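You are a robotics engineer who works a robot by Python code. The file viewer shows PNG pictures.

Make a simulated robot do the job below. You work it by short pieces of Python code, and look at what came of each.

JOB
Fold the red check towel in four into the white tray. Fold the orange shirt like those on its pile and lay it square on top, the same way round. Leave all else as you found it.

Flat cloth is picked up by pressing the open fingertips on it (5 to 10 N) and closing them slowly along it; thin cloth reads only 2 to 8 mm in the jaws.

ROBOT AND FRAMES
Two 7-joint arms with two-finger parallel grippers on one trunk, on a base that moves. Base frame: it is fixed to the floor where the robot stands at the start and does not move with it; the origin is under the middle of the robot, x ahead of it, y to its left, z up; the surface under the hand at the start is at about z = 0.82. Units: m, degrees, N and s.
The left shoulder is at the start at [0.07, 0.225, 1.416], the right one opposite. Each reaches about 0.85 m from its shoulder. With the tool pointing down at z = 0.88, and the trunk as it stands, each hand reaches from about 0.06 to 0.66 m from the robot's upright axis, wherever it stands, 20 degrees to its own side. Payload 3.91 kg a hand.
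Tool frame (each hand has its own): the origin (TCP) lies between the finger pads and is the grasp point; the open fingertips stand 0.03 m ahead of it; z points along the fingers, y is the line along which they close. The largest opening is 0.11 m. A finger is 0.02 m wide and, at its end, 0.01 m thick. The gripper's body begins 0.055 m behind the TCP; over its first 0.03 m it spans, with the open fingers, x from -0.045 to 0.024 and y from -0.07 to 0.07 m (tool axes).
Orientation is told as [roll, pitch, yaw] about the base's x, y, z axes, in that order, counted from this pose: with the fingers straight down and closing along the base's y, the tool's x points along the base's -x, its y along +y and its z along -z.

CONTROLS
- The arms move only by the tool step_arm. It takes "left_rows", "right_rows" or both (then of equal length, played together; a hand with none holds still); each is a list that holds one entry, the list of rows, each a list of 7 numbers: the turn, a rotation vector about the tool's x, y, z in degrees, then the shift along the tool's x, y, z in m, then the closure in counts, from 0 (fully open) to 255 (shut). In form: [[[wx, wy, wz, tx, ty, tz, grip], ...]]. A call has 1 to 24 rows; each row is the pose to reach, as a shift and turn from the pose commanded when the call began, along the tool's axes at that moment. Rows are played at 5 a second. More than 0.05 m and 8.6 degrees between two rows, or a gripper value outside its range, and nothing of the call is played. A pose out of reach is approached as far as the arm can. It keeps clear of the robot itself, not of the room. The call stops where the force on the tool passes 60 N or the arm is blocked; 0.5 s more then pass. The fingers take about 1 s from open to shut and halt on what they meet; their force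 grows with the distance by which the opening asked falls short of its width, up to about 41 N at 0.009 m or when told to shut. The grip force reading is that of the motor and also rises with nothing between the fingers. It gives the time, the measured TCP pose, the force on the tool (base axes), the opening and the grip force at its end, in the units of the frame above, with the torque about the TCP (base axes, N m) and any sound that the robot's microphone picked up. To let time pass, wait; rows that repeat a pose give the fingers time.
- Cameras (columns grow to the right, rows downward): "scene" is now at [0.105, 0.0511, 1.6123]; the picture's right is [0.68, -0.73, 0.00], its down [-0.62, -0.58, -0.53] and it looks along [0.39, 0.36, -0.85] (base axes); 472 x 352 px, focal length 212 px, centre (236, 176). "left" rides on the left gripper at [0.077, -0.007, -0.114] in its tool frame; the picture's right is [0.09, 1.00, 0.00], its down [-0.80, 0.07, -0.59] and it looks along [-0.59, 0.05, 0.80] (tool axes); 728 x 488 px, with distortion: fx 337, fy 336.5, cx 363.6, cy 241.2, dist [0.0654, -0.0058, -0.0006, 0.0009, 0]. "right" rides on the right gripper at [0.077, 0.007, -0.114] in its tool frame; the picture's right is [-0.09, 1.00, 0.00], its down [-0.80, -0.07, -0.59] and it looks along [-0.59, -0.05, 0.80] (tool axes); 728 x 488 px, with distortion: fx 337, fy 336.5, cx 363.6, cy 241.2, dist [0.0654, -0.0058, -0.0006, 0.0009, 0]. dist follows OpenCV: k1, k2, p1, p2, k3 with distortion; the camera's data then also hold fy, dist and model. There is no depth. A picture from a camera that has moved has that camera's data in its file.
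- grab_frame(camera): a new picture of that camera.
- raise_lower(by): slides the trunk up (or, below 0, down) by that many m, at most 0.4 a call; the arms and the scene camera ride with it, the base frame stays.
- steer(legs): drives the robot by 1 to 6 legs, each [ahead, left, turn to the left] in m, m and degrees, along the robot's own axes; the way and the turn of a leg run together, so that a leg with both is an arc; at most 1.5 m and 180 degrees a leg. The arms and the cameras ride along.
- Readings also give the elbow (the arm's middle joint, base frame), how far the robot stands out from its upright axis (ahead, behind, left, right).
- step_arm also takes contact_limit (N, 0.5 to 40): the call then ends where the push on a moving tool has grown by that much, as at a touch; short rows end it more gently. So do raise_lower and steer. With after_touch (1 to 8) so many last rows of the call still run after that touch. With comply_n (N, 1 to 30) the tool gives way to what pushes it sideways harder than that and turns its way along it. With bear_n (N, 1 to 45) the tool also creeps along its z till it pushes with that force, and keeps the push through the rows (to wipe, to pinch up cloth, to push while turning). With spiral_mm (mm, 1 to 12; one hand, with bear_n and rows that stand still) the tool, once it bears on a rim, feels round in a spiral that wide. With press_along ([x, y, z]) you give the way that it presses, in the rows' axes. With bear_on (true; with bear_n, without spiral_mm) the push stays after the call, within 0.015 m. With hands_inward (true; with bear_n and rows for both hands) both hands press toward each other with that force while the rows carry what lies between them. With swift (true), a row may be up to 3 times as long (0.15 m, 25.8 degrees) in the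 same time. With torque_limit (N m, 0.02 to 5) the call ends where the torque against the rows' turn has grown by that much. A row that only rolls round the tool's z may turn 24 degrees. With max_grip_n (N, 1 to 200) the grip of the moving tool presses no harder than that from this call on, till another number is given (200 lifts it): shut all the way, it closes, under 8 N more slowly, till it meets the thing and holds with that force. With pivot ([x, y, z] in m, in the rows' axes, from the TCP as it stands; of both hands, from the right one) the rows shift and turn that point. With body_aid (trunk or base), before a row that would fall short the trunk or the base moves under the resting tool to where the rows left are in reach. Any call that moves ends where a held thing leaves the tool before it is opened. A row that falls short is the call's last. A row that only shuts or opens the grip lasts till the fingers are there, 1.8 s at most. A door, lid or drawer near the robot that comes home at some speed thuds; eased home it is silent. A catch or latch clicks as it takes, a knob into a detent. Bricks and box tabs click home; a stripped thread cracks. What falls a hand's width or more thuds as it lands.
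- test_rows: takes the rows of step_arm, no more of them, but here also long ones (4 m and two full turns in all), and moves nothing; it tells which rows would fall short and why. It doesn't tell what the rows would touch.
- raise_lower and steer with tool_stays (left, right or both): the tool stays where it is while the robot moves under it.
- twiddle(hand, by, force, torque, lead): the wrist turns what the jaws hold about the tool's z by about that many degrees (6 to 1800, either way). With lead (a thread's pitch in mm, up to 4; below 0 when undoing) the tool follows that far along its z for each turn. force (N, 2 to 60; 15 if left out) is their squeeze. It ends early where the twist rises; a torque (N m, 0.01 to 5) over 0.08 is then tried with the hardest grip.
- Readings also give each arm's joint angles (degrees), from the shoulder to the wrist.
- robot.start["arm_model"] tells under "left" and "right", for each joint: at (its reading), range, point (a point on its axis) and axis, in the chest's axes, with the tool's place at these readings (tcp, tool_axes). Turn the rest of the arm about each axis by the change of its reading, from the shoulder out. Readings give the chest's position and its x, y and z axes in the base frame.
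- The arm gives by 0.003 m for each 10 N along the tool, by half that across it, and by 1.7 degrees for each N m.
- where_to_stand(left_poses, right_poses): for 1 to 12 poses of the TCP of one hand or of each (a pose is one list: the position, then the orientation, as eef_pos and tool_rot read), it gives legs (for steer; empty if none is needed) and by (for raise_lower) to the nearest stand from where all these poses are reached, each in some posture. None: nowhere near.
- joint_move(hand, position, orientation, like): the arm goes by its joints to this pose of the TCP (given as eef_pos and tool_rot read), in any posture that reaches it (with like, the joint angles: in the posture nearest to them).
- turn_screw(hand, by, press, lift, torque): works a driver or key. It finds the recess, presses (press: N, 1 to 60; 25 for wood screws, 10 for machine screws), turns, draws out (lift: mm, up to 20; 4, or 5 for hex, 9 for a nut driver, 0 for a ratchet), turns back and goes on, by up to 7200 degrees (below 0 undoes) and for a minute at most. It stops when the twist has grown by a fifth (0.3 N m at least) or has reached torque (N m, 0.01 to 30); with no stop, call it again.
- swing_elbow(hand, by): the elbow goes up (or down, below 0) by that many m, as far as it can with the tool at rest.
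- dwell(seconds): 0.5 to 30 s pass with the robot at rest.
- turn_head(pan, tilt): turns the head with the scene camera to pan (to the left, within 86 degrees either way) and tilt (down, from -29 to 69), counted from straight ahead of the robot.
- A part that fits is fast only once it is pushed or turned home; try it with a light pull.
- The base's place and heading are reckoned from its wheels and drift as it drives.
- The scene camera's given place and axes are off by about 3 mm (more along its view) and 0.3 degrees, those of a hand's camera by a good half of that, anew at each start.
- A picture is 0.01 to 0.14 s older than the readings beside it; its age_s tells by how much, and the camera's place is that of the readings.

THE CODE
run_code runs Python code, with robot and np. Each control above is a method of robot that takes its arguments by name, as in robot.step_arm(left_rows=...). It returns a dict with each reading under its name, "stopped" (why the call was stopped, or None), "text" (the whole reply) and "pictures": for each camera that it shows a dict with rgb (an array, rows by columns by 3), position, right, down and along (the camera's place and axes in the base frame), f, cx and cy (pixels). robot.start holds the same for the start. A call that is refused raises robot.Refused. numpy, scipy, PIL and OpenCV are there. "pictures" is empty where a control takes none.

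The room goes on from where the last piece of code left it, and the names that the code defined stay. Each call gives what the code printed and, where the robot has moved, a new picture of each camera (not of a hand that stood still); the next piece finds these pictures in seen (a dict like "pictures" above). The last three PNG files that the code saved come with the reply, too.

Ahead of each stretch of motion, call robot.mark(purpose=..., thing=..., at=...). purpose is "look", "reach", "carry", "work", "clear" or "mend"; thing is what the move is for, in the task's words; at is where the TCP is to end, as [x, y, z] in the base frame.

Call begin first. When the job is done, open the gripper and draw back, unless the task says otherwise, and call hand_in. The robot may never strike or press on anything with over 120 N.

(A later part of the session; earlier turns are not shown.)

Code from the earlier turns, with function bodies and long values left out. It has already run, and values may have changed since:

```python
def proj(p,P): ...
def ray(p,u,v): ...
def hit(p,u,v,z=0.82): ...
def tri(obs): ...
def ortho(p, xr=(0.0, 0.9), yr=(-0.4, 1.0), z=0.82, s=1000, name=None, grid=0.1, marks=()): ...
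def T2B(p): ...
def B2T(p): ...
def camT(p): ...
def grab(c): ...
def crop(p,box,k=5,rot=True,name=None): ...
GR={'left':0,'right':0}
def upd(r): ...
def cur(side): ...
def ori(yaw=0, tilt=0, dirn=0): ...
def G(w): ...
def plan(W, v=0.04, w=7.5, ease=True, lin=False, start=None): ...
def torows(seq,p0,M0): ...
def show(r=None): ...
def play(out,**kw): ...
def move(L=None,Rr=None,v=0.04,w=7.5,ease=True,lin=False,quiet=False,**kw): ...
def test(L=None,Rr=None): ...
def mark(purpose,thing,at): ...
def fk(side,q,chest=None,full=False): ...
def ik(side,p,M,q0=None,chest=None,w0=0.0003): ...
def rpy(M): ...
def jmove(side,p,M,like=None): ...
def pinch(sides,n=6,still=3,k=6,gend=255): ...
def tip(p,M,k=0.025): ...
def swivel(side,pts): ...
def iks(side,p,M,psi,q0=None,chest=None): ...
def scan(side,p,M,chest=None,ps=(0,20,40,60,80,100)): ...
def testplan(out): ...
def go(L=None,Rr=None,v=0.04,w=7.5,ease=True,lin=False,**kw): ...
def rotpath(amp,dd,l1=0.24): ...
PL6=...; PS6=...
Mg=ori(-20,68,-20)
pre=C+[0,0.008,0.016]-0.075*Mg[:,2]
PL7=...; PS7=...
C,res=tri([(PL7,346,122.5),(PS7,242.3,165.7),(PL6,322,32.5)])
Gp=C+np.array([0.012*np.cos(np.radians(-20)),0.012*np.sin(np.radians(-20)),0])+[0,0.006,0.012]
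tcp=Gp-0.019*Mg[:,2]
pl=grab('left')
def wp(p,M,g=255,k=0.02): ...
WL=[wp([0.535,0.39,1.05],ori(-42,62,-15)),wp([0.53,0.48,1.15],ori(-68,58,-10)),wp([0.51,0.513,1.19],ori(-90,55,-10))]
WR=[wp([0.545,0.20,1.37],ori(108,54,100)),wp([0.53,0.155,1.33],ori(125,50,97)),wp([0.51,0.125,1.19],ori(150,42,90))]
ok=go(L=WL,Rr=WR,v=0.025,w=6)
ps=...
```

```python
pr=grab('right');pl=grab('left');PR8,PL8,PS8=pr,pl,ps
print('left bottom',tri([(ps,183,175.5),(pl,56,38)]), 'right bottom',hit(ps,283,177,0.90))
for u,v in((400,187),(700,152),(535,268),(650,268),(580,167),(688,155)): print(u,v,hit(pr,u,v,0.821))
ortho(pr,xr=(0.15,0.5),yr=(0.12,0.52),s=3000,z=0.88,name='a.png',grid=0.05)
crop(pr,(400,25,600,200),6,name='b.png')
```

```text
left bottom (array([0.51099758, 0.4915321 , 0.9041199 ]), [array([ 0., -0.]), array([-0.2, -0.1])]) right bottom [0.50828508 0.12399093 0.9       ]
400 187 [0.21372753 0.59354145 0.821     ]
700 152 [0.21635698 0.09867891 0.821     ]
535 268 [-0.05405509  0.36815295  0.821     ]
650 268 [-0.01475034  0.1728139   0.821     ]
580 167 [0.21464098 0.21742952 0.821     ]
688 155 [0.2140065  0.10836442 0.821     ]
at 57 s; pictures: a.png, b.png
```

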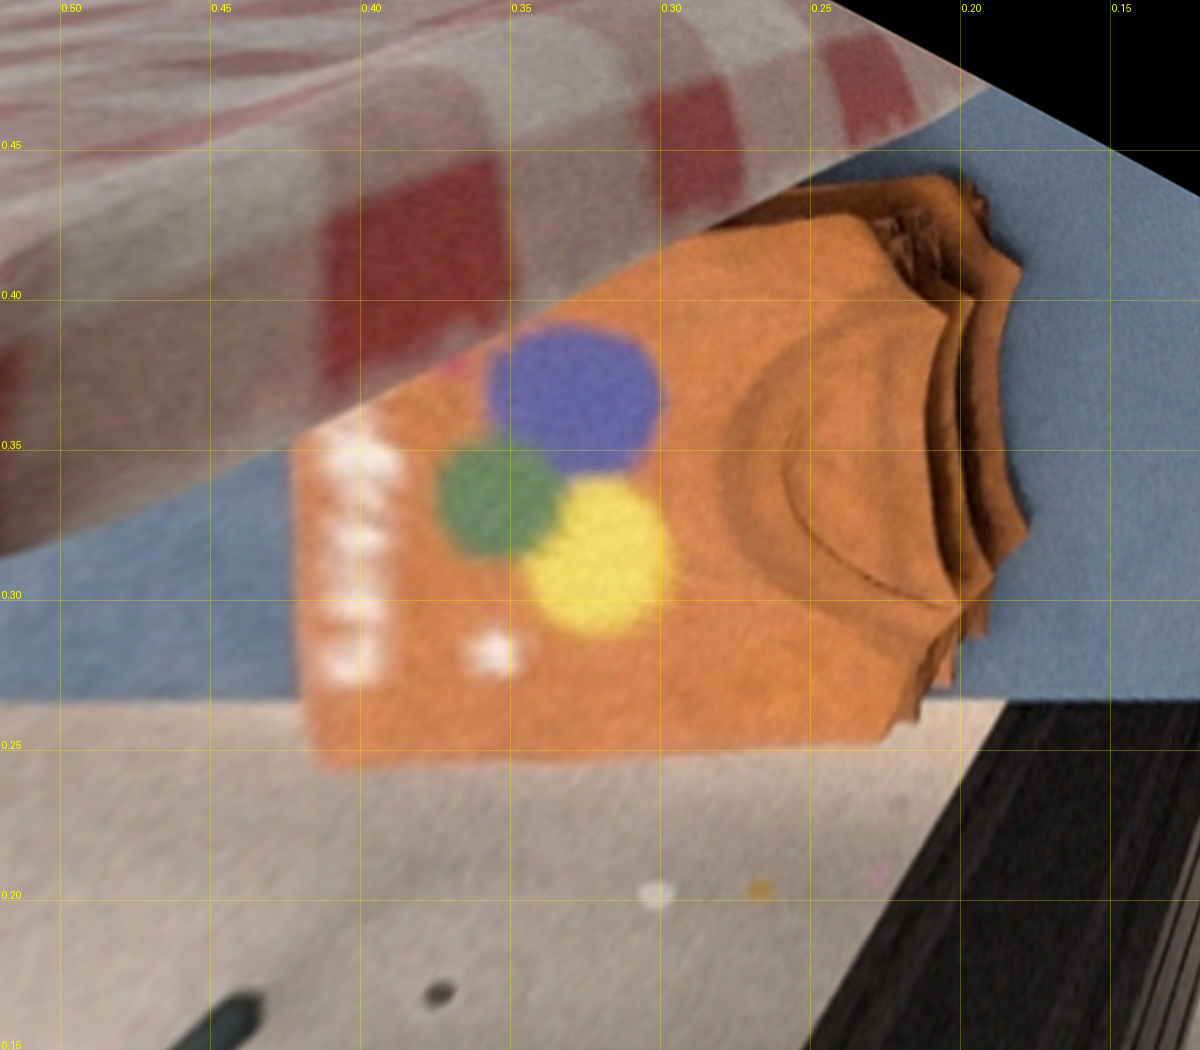

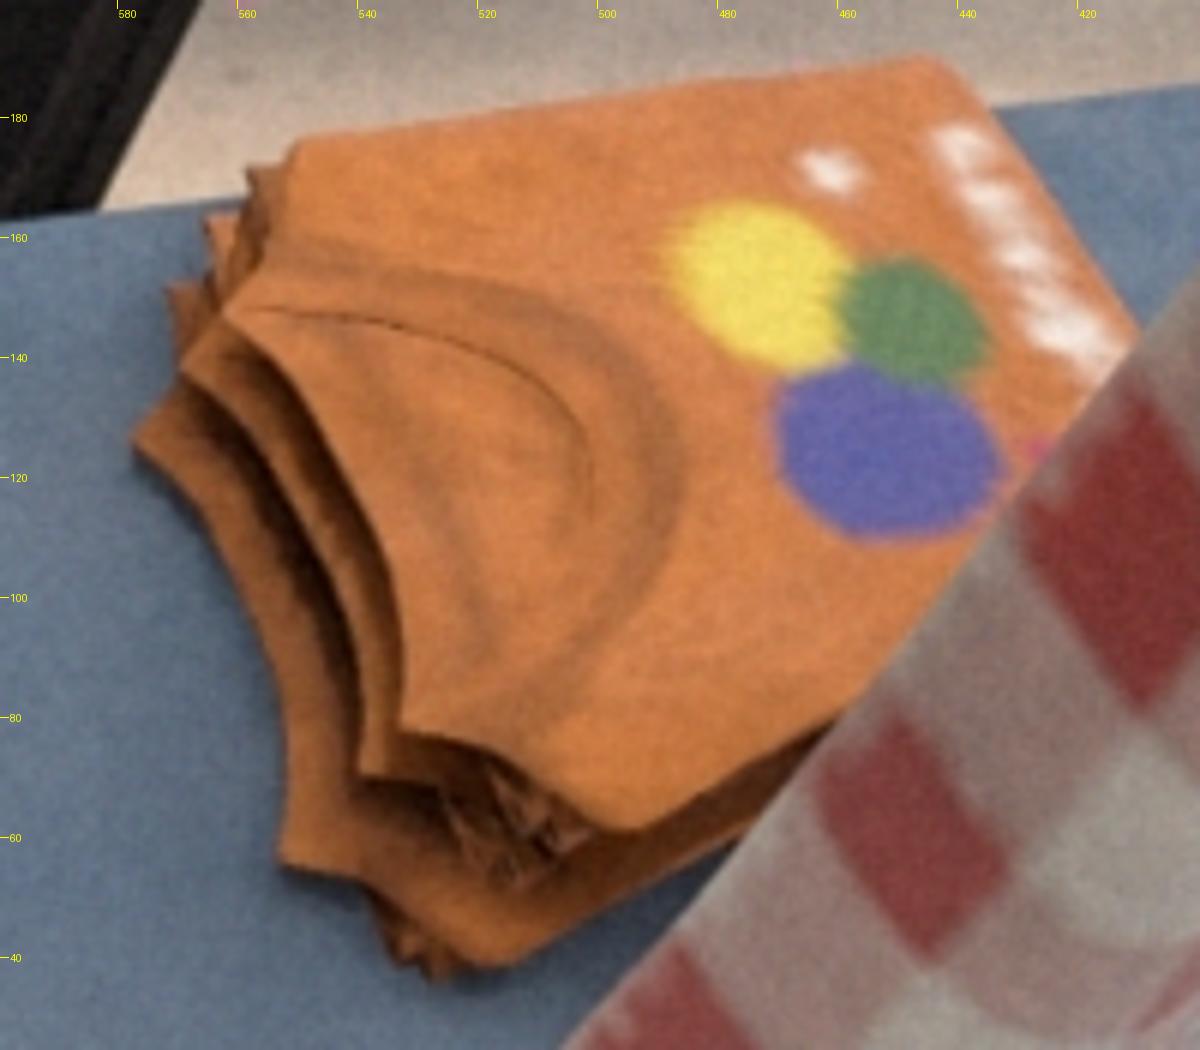

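```python
path=[(0.468,1.128),(0.478,1.103),(0.53,1.068),(0.60,1.008),(0.66,0.935),(0.61,0.905),(0.55,0.885),(0.515,0.872)]
oL=[ori(-90,55,-10),ori(-90,53,-8),ori(-90,50,-5),ori(-90,45,0),ori(-90,42,0),ori(-90,38,0),ori(-90,35,0),ori(-90,33,0)]
oR=[ori(158,38,85),ori(162,36,80),ori(168,33,65),ori(175,31,45),ori(183,30,25),ori(192,21,25),ori(200,12,25),ori(205,7,25)]
dzL=[0,0,0,0,0.005,0.012,0.012,0.008]
WL=[wp([d-0.003,0.511,z+e],M) for (d,z),M,e in zip(path,oL,dzL)]
WR=[wp([d,0.123,z],M) for (d,z),M in zip(path,oR)]
mark('work','red check towel',WL[-1][0])
ok=go(L=WL,Rr=WR,v=0.023,w=6)
if ok:
    ps=grab('scene');pl=grab('left');pr=grab('right')
    ortho(ps,xr=(0.38,0.75),yr=(0.0,0.65),s=2000,z=0.824,name='a.png',grid=0.05)
    ortho(pr,xr=(0.38,0.75),yr=(0.0,0.65),s=2000,z=0.824,name='b.png',grid=0.05)
    ortho(pl,xr=(0.38,0.75),yr=(0.0,0.65),s=2000,z=0.824,name='c.png',grid=0.05)
```

```text
24 rows: every row is in reach
left [0.5021 0.5108 0.8969] z [ 0.55 -0.   -0.84] y [0.84 0.   0.55] F [ 1.6  0.4 -1.4] gap 0.0019 gf 41.2 q [50, 53, -92, 98, -20, -43, 15]
right [0.5141 0.1225 0.8928] z [ 0.11  0.05 -0.99] y [ 0.42 -0.91  0.  ] F [ 0.1 -0.2 -1.1] gap 0.0019 gf 40.8 q [82, 30, -124, 80, -46, -5, -63]
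t 63.1 chest z 1.3853 stopped None ["left joints allow a turn about the tool's z of: [220.0, -270.0]", "right joints allow a turn about the tool's z of: [360.0, -120.0]"]
at 63 s; pictures: scene, right, left, a.png, b.png, c.png
```

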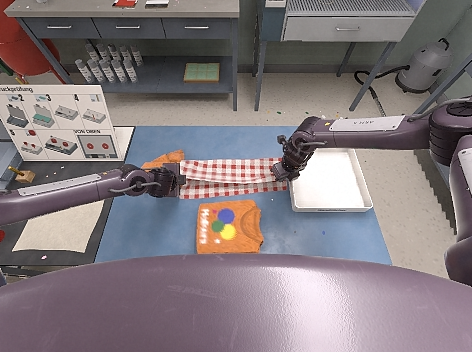

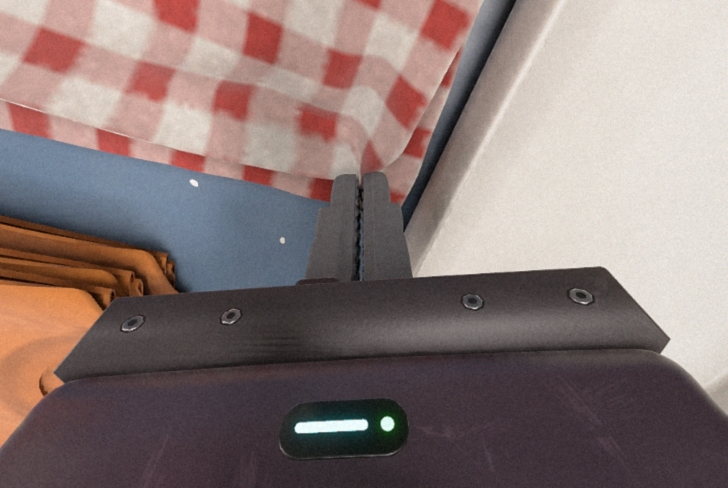

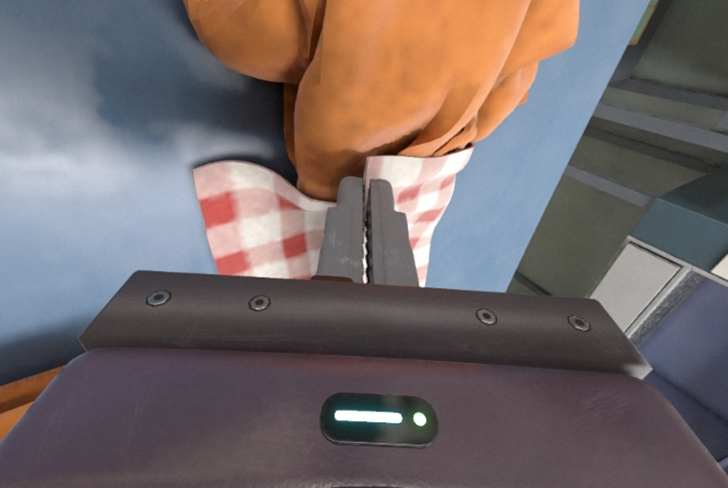

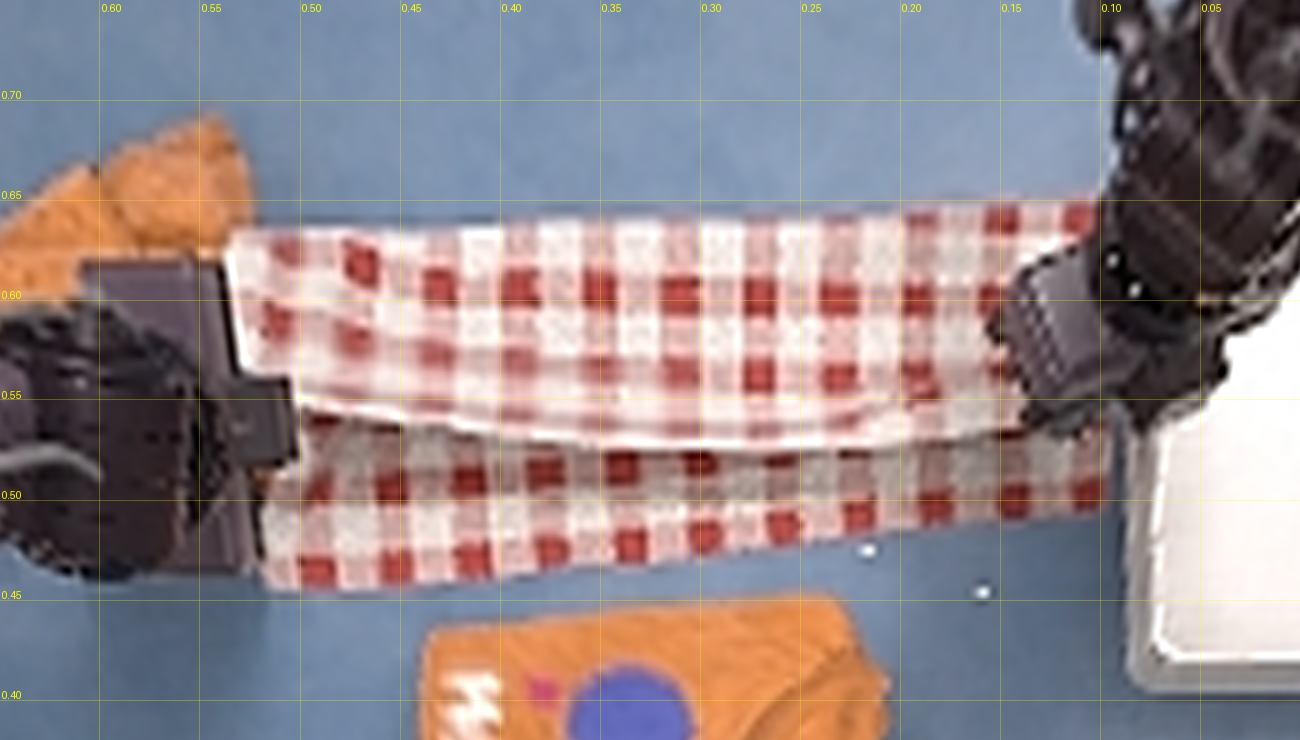

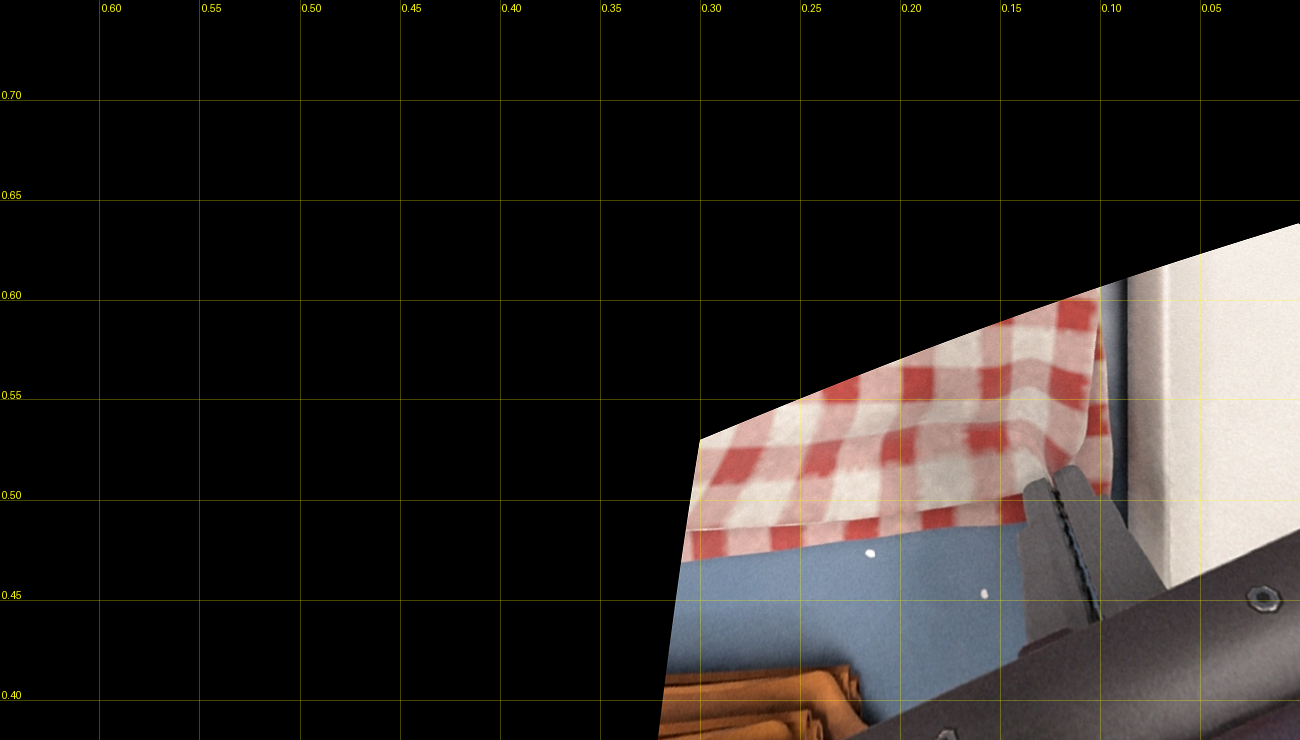

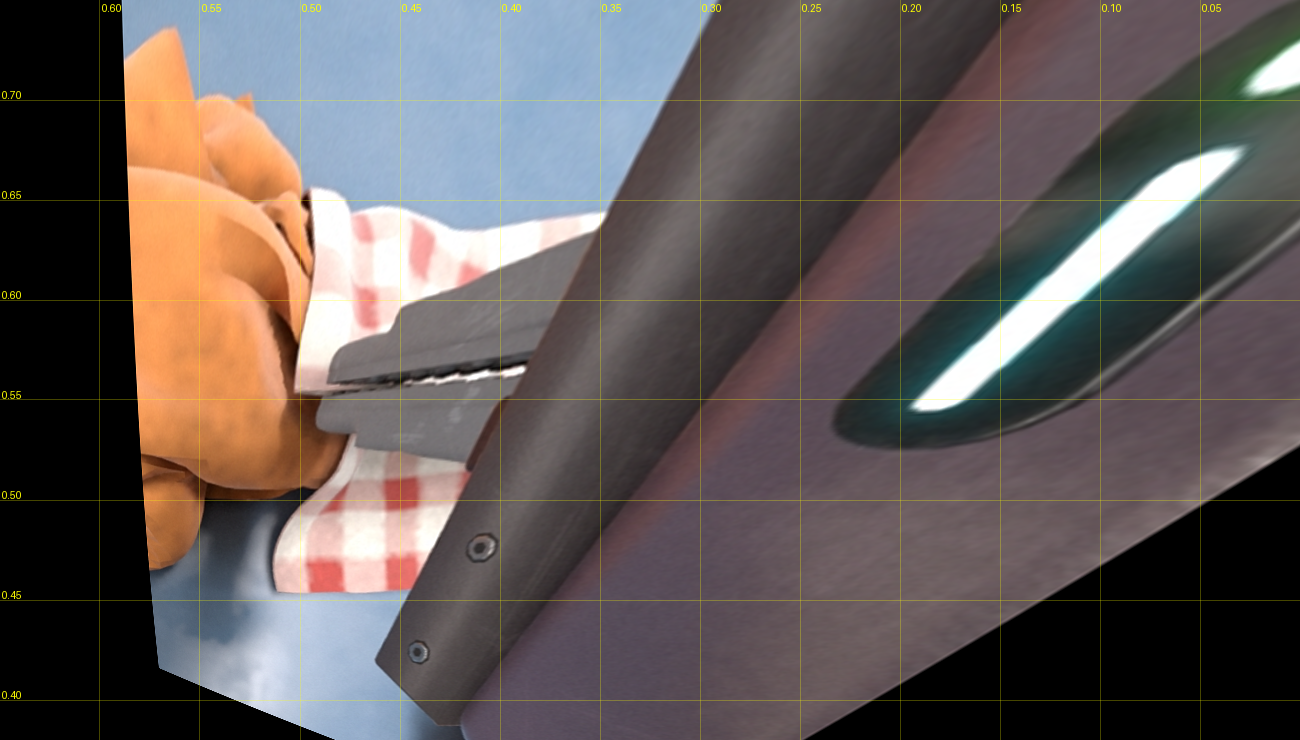

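```python
ML=ori(-84,33,6);MR=ori(212,9,-90)
WL=[wp([0.475,0.503,0.865],ML),wp([0.460,0.501,0.846],ML)]
WR=[wp([0.508,0.117,0.856],MR),wp([0.505,0.113,0.841],MR)]
mark('work','red check towel',WL[-1][0])
ok=go(L=WL,Rr=WR,v=0.015,w=5)
if ok:
    pL,_=cur('left');pR,_=cur('right')
    mark('clear','red check towel',pL+[-0.05,0,0.12])
    r=upd(robot.step_arm(left_rows=[[[0,0,0,0,0,0,G(0.018)]]*2],right_rows=[[[0,0,0,0,0,0,G(0.018)]]*2]));GR['left']=GR['right']=G(0.018)
    ok=go(L=[(pL-0.03*ML[:,2],ML),(pL+[-0.04,0.02,0.09],ori(-70,20,6),G(0.03)),([0.42,0.52,1.0],ori(-20,0),G(0.05))],
          Rr=[(pR-0.03*MR[:,2],MR),(pR+[0,0.01,0.09],ori(195,0),G(0.03)),([0.53,0.125,0.99],ori(140,0),G(0.045))],v=0.03)
    ps=grab('scene');pl=grab('left');pr=grab('right')
    ortho(ps,xr=(0.38,0.75),yr=(0.0,0.65),s=2000,z=0.824,name='a.png',grid=0.05)
    ortho(pr,xr=(0.38,0.75),yr=(0.0,0.65),s=2000,z=0.824,name='b.png',grid=0.05)
    ortho(pl,xr=(0.38,0.75),yr=(0.0,0.65),s=2000,z=0.824,name='c.png',grid=0.05)
```

```text
7 rows: every row is in reach
left [0.449  0.4997 0.8629] z [ 0.54  0.06 -0.84] y [0.84 0.08 0.54] F [ 1.1 -2.5  0.3] gap 0.0019 gf 40.6 q [44, 52, -97, 101, -10, -51, 16]
right [0.5049 0.1158 0.8608] z [ 0.01 -0.15 -0.99] y [ 0.53 -0.84  0.13] F [0.2 0.6 1.4] gap 0.0022 gf 41.0 q [77, 18, -124, 67, -57, -3, -68]
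t 65.0 chest z 1.3852 stopped None ["left joints allow a turn about the tool's z of: [230.0, -270.0]", "right joints allow a turn about the tool's z of: [360.0, -110.0]"]
13 rows: every row is in reach
left [0.4197 0.5194 1.0004] z [ 0.01 -0.   -1.  ] y [0.34 0.94 0.  ] F [-0.8  0.2 -0.9] gap 0.05 gf 0.1 q [69, 53, -86, 107, -80, -16, 122]
right [0.5297 0.1254 0.9901] z [-0.  0. -1.] y [-0.65 -0.76  0.  ] F [-1.2  0.  -0.9] gap 0.0451 gf 0.1 q [82, 32, -103, 79, -72, -3, -2]
t 69.1 chest z 1.3857 stopped None ["left joints allow a turn about the tool's z of: [300.0, -50.0]", "right joints allow a turn about the tool's z of: [180.0, -190.0]"]
at 69 s; pictures: scene, right, left, a.png, b.png, c.png
```

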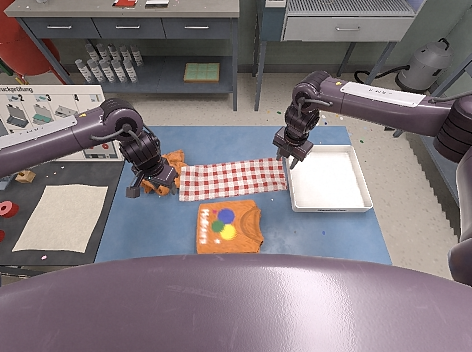

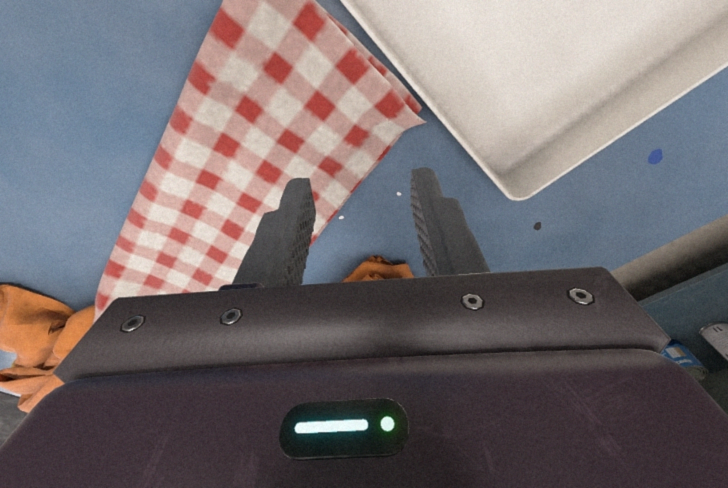

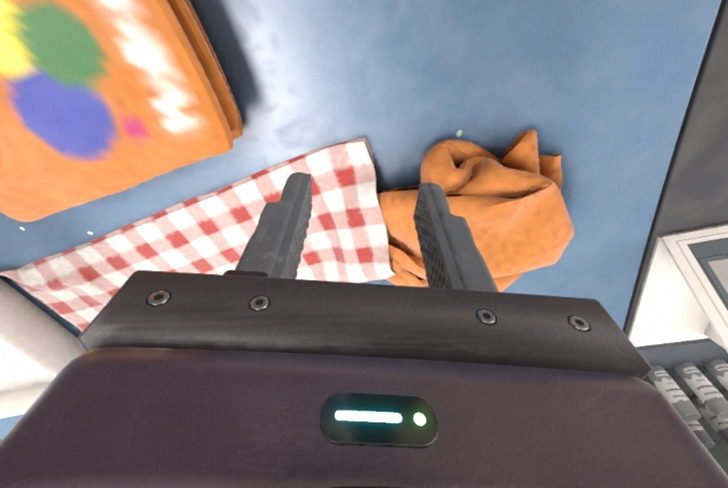

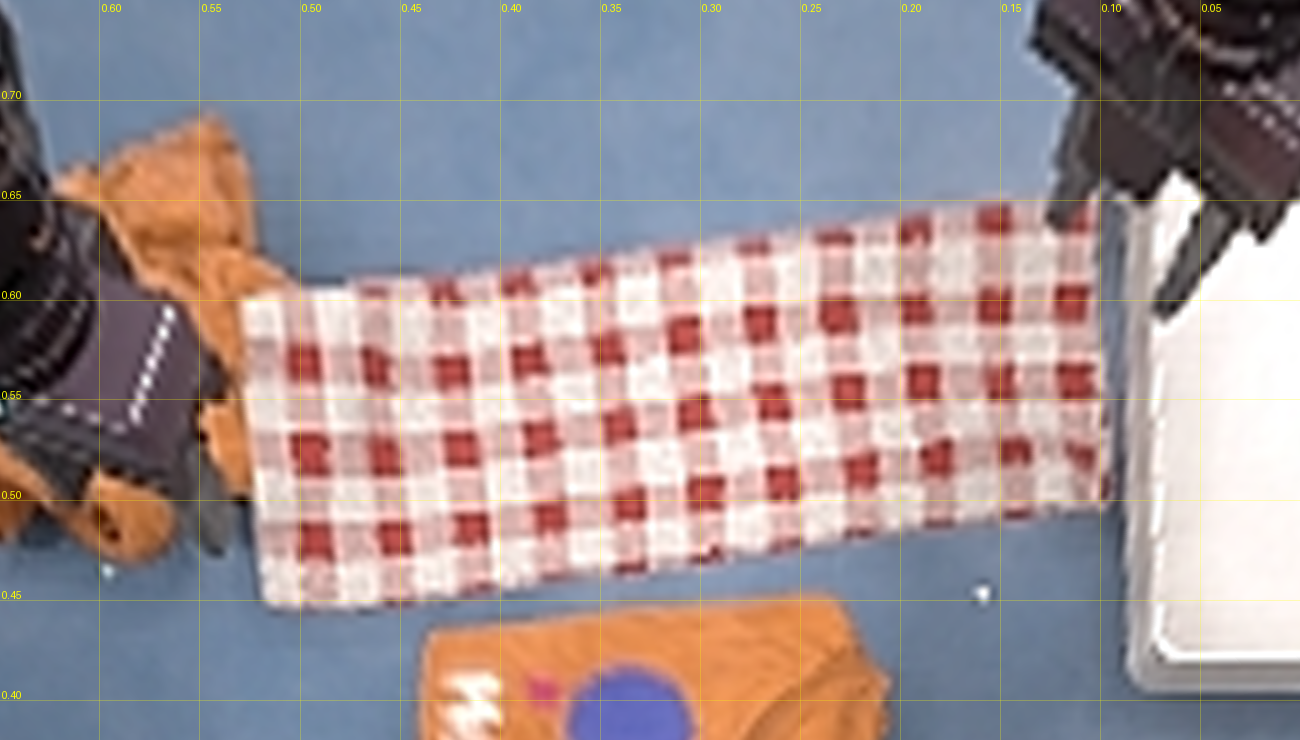

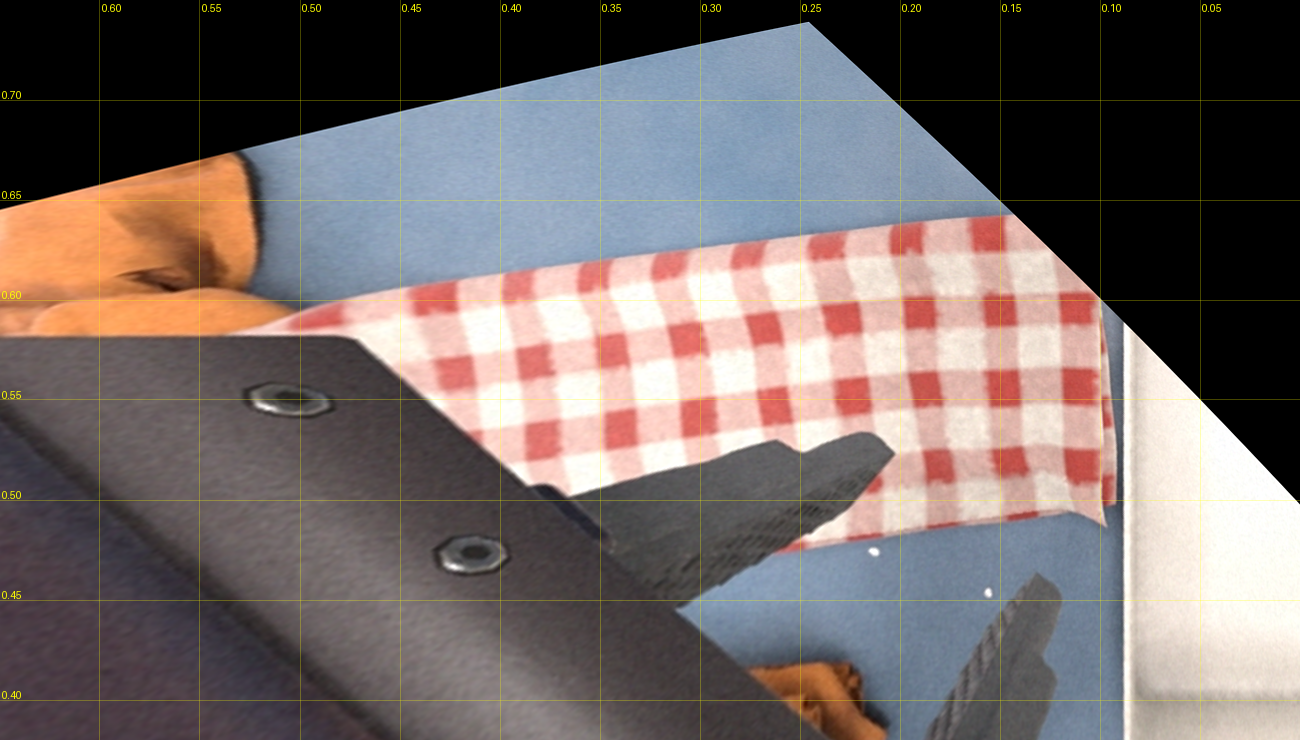

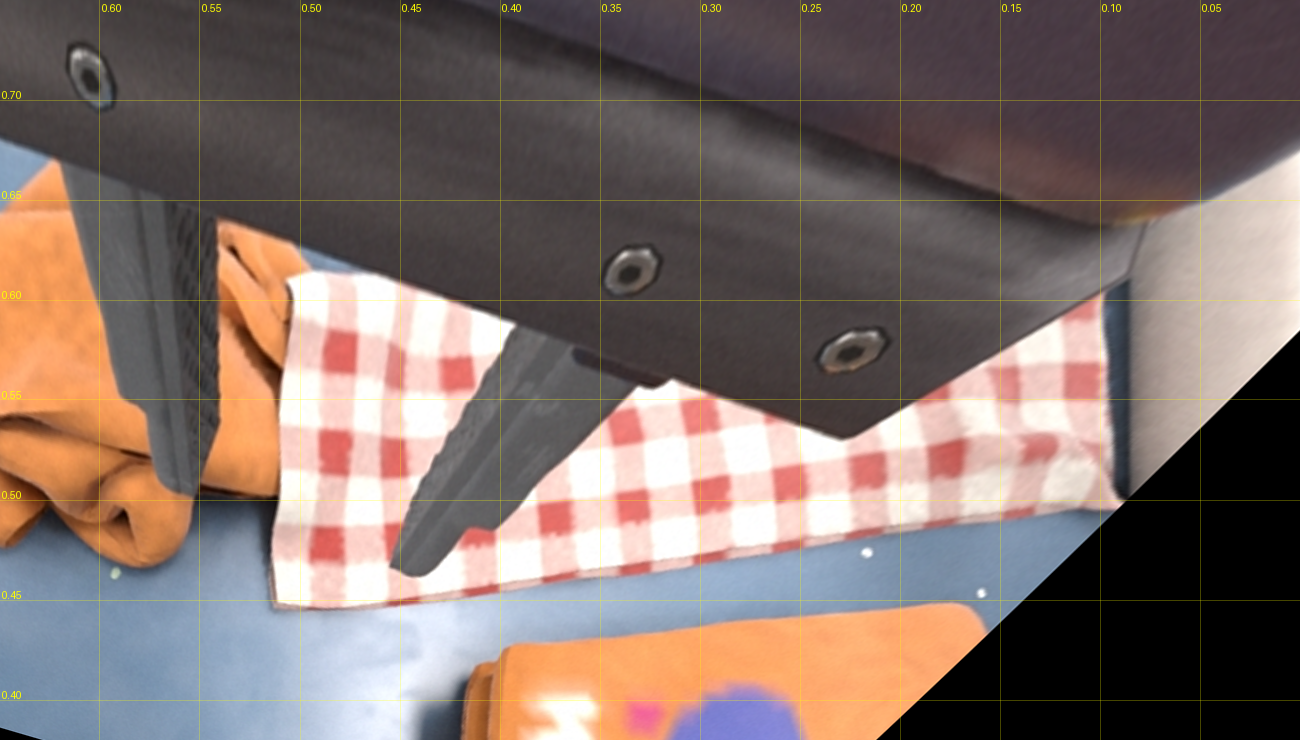

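```python
PR9,PL9,PS9=pr,pl,ps
print('rim near-left',tri([(pr,516,199),(ps,294,207.5)]))
for z in(0.86,0.87):
    print(z,[np.round(hit(ps,u,v,z)[:2],3) for u,v in((286.5,146),(353,146),(373,208),(292.5,208))])
crop(ps,(275,135,385,220),10,rot=False,name='a.png')
MR=ori(186.3)
mark('reach','red check towel',[0.549,0.293,0.852])
ok=go(Rr=[([0.548,0.27,0.95],ori(178),G(0.046)),([0.549,0.293,0.90],MR,G(0.046))],v=0.035)
pr=grab('right');ortho(pr,xr=(0.44,0.66),yr=(0.16,0.42),s=4500,z=0.826,name='b.png',grid=0.02,marks=[(0.549,0.293)])
```

```text
rim near-left (array([0.40325749, 0.08536416, 0.86398221]), [array([-5.2,  1.7]), array([1.1, 0.2])])
0.86 [array([0.683, 0.083]), array([ 0.684, -0.199]), array([ 0.405, -0.196]), array([0.404, 0.094])]
0.87 [array([0.675, 0.086]), array([ 0.677, -0.192]), array([ 0.401, -0.189]), array([0.4  , 0.097])]
9 rows: every row is in reach
left [0.4199 0.5199 0.9998] z [ 0.  0. -1.] y [0.34 0.94 0.  ] F [-1.1 -0.4 -0.1] gap 0.05 gf 0.0 q [69, 53, -86, 107, -80, -16, 122]
right [0.5483 0.2927 0.8997] z [-0. -0. -1.] y [ 0.11 -0.99  0.  ] F [ 0.1 -0.5 -1.2] gap 0.0451 gf 0.0 q [74, -6, -116, 41, -62, 7, -44]
t 72.0 chest z 1.3857 stopped None ["right joints allow a turn about the tool's z of: [320.0, -150.0]"]
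at 72 s; pictures: scene, right, a.png, b.png
```

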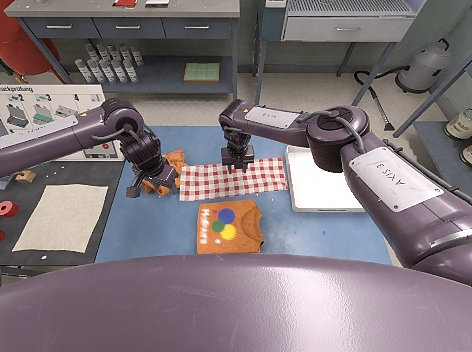

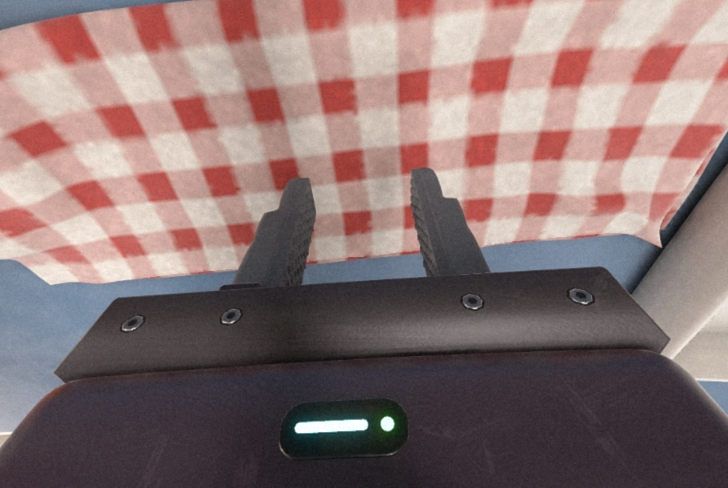

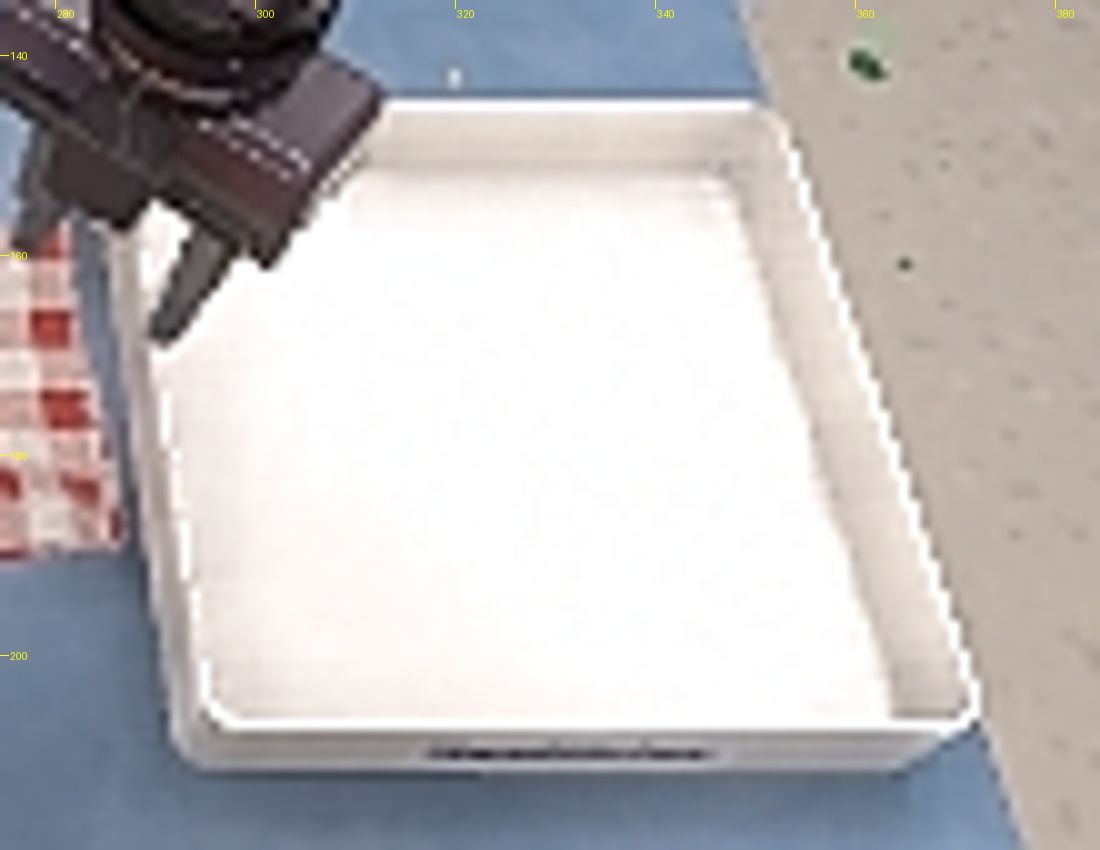

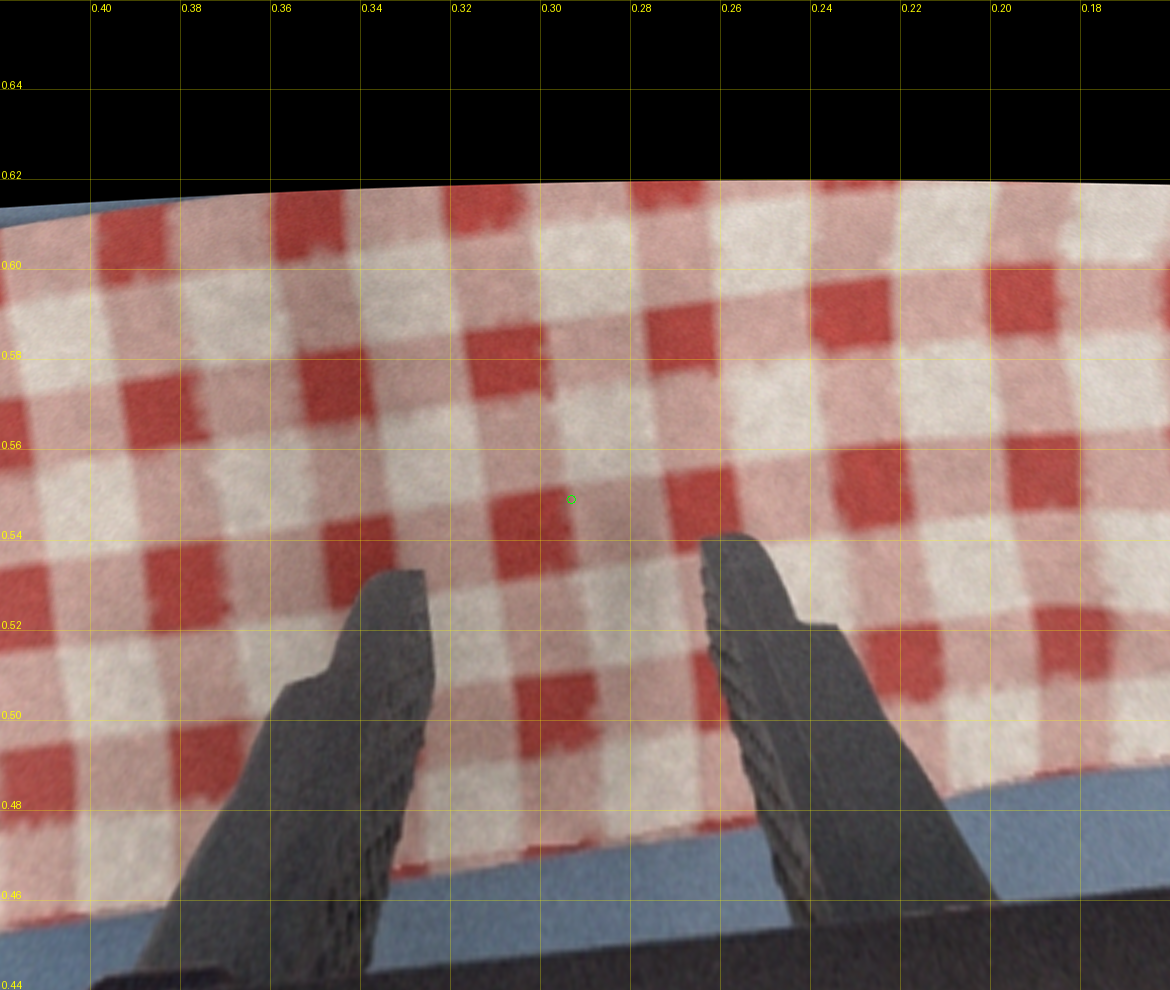

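```python
mark('reach','red check towel',[0.547,0.310,0.853])
MR=ori(186.8)
ok=go(Rr=[([0.547,0.310,0.875],MR,G(0.048)),([0.547,0.310,0.858],MR,G(0.048))],v=0.02)
if ok:
    pinch(['right'],n=8,k=8)
    pl=grab('left');crop(pl,(0,120,420,330),3,name='a.png')
```

```text
4 rows: every row is in reach
left [0.42   0.5196 0.9998] z [ 0.  0. -1.] y [0.34 0.94 0.  ] F [-0.5 -0.5 -0.3] gap 0.05 gf 0.0 q [69, 53, -86, 107, -80, -16, 122]
right [0.547  0.3095 0.8575] z [ 0.  0. -1.] y [ 0.12 -0.99 -0.  ] F [-0.6 -0.2  0.4] gap 0.0481 gf 0.0 q [66, -17, -124, 21, -58, 14, -48]
t 74.2 chest z 1.3854 stopped None ["right joints allow a turn about the tool's z of: [20.0, -140.0]"]
left [0.4195 0.5199 0.9999] z [ 0.  0. -1.] y [0.34 0.94 0.  ] F [-0.3  0.1 -0.3] gap 0.05 gf 0.0 q [69, 53, -86, 106, -80, -16, 122]
right [0.5476 0.3104 0.8522] z [ 0.01  0.01 -1.  ] y [ 0.12 -0.99 -0.01] F [-0.6  0.4  7.9] gap 0.003 gf 15.2 q [66, -18, -129, 19, -56, 18, -45]
t 83.6 chest z 1.3852 stopped None ["right joints allow a turn about the tool's z of: [0.0, -140.0]"]
at 84 s; pictures: scene, right, a.png
```

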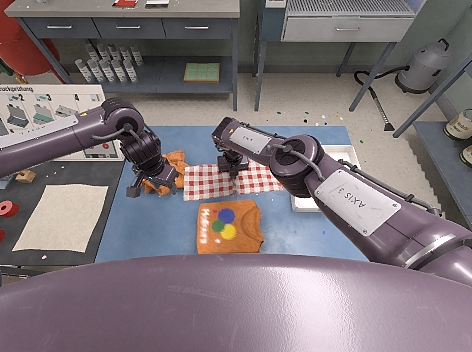

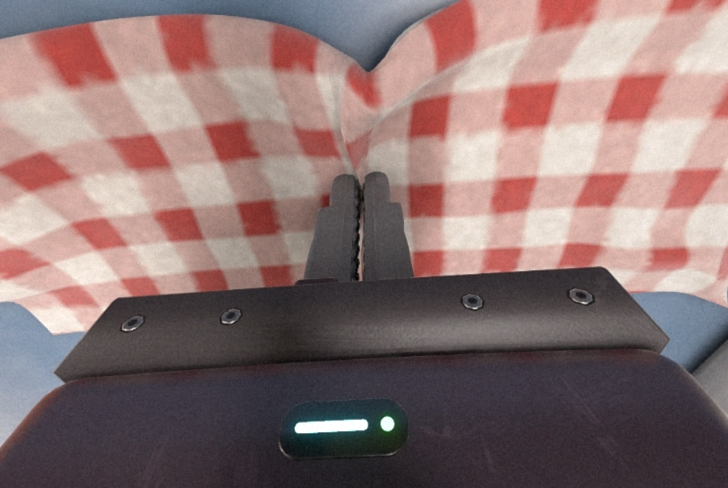

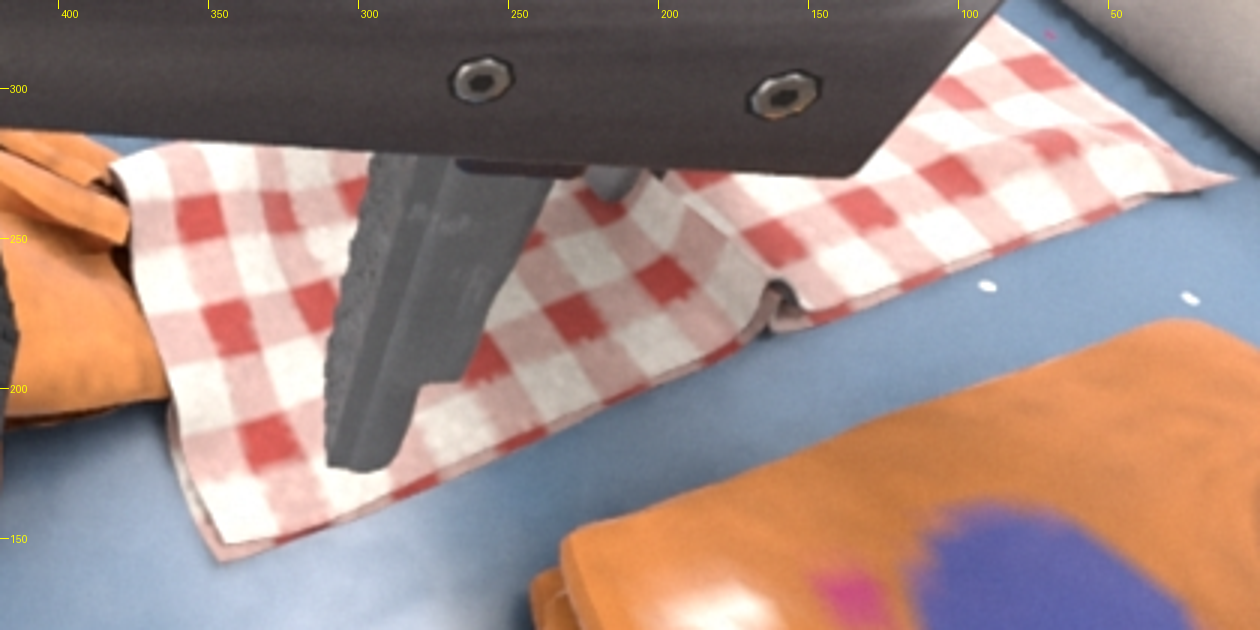

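```python
mark('work','red check towel',[0.542,0.22,1.10])
ok=go(Rr=[([0.547,0.308,0.93],MR,255),([0.545,0.295,1.04],ori(184,5,80),255),([0.542,0.23,1.10],ori(180,15,80),255)],v=0.025)
pl=grab('left');ps=grab('scene')
crop(ps,(170,100,330,220),7,rot=False,name='a.png')
```

```text
13 rows: every row is in reach
left [0.4201 0.5197 0.9998] z [ 0.  0. -1.] y [0.34 0.94 0.  ] F [ 0.3 -0.7 -0.9] gap 0.05 gf 0.1 q [69, 53, -87, 106, -80, -17, 122]
right [0.5417 0.2305 1.0965] z [ 0.04  0.25 -0.97] y [ 0.01 -0.97 -0.25] F [-0.2 -1.6 -1.5] gap 0.0026 gf 14.7 q [93, 29, -100, 86, -68, 9, -32]
t 87.5 chest z 1.3866 stopped None ["right joints allow a turn about the tool's z of: [210.0, -160.0]"]
at 88 s; pictures: scene, right, a.png
```

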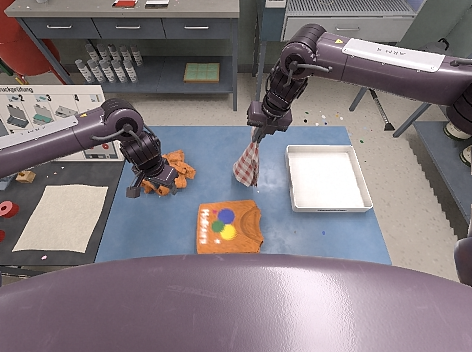

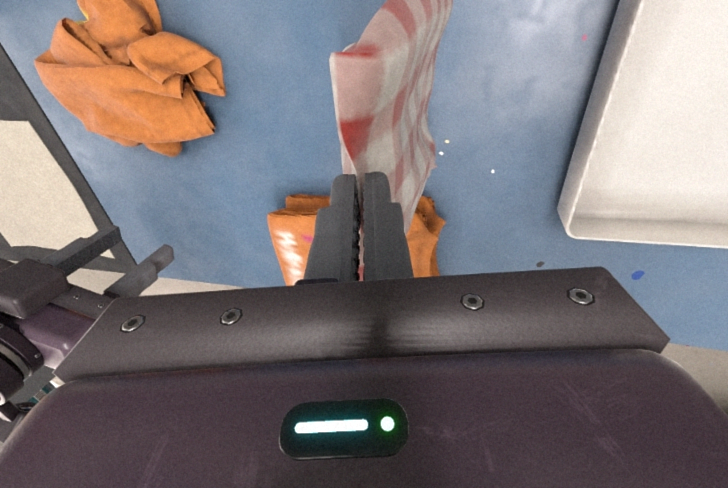

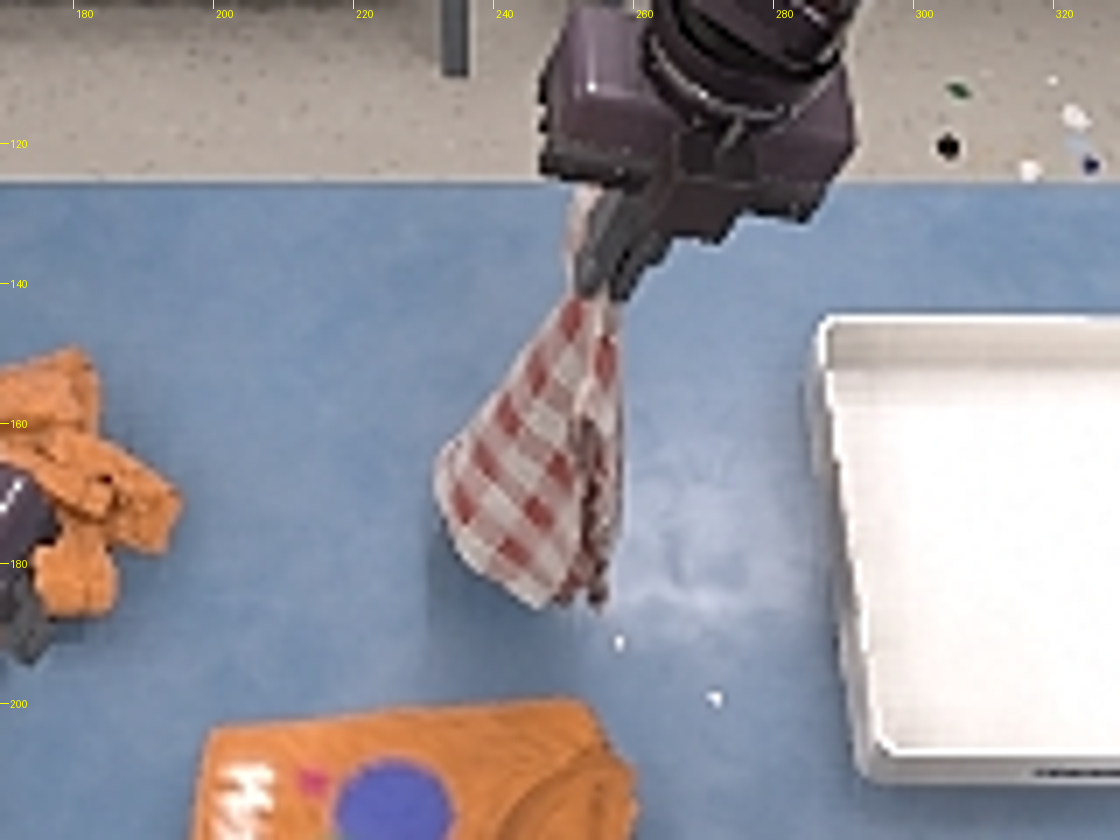

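```python
def wt(p,M,g=255): return wp(p,M,g,k=0.03)
mark('carry','red check towel',[0.541,0.05,0.93])
ok=go(Rr=[wt([0.542,0.19,1.015],ori(180,22,88)),wt([0.541,0.12,0.95],ori(180,30,90)),wt([0.541,0.055,0.905],ori(180,35,90))],v=0.022)
pl=grab('left');ps=grab('scene');pr=grab('right')
crop(ps,(200,120,380,220),7,rot=False,name='a.png')
crop(pl,(0,180,260,400),4,name='b.png')
```

```text
14 rows: every row is in reach
left [0.4199 0.5186 1.0001] z [ 0.  0. -1.] y [0.34 0.94 0.  ] F [ 0.  -0.8 -1. ] gap 0.05 gf 0.1 q [69, 53, -87, 106, -80, -16, 122]
right [0.5399 0.0378 0.9283] z [ 0.    0.57 -0.82] y [ 0.   -0.82 -0.58] F [ 1.2  0.5 -0.4] gap 0.0026 gf 14.7 q [71, 46, -106, 62, -44, 34, -66]
t 91.2 chest z 1.3866 stopped None ["right joints allow a turn about the tool's z of: [270.0, -130.0]"]
at 91 s; pictures: scene, right, a.png, b.png
```

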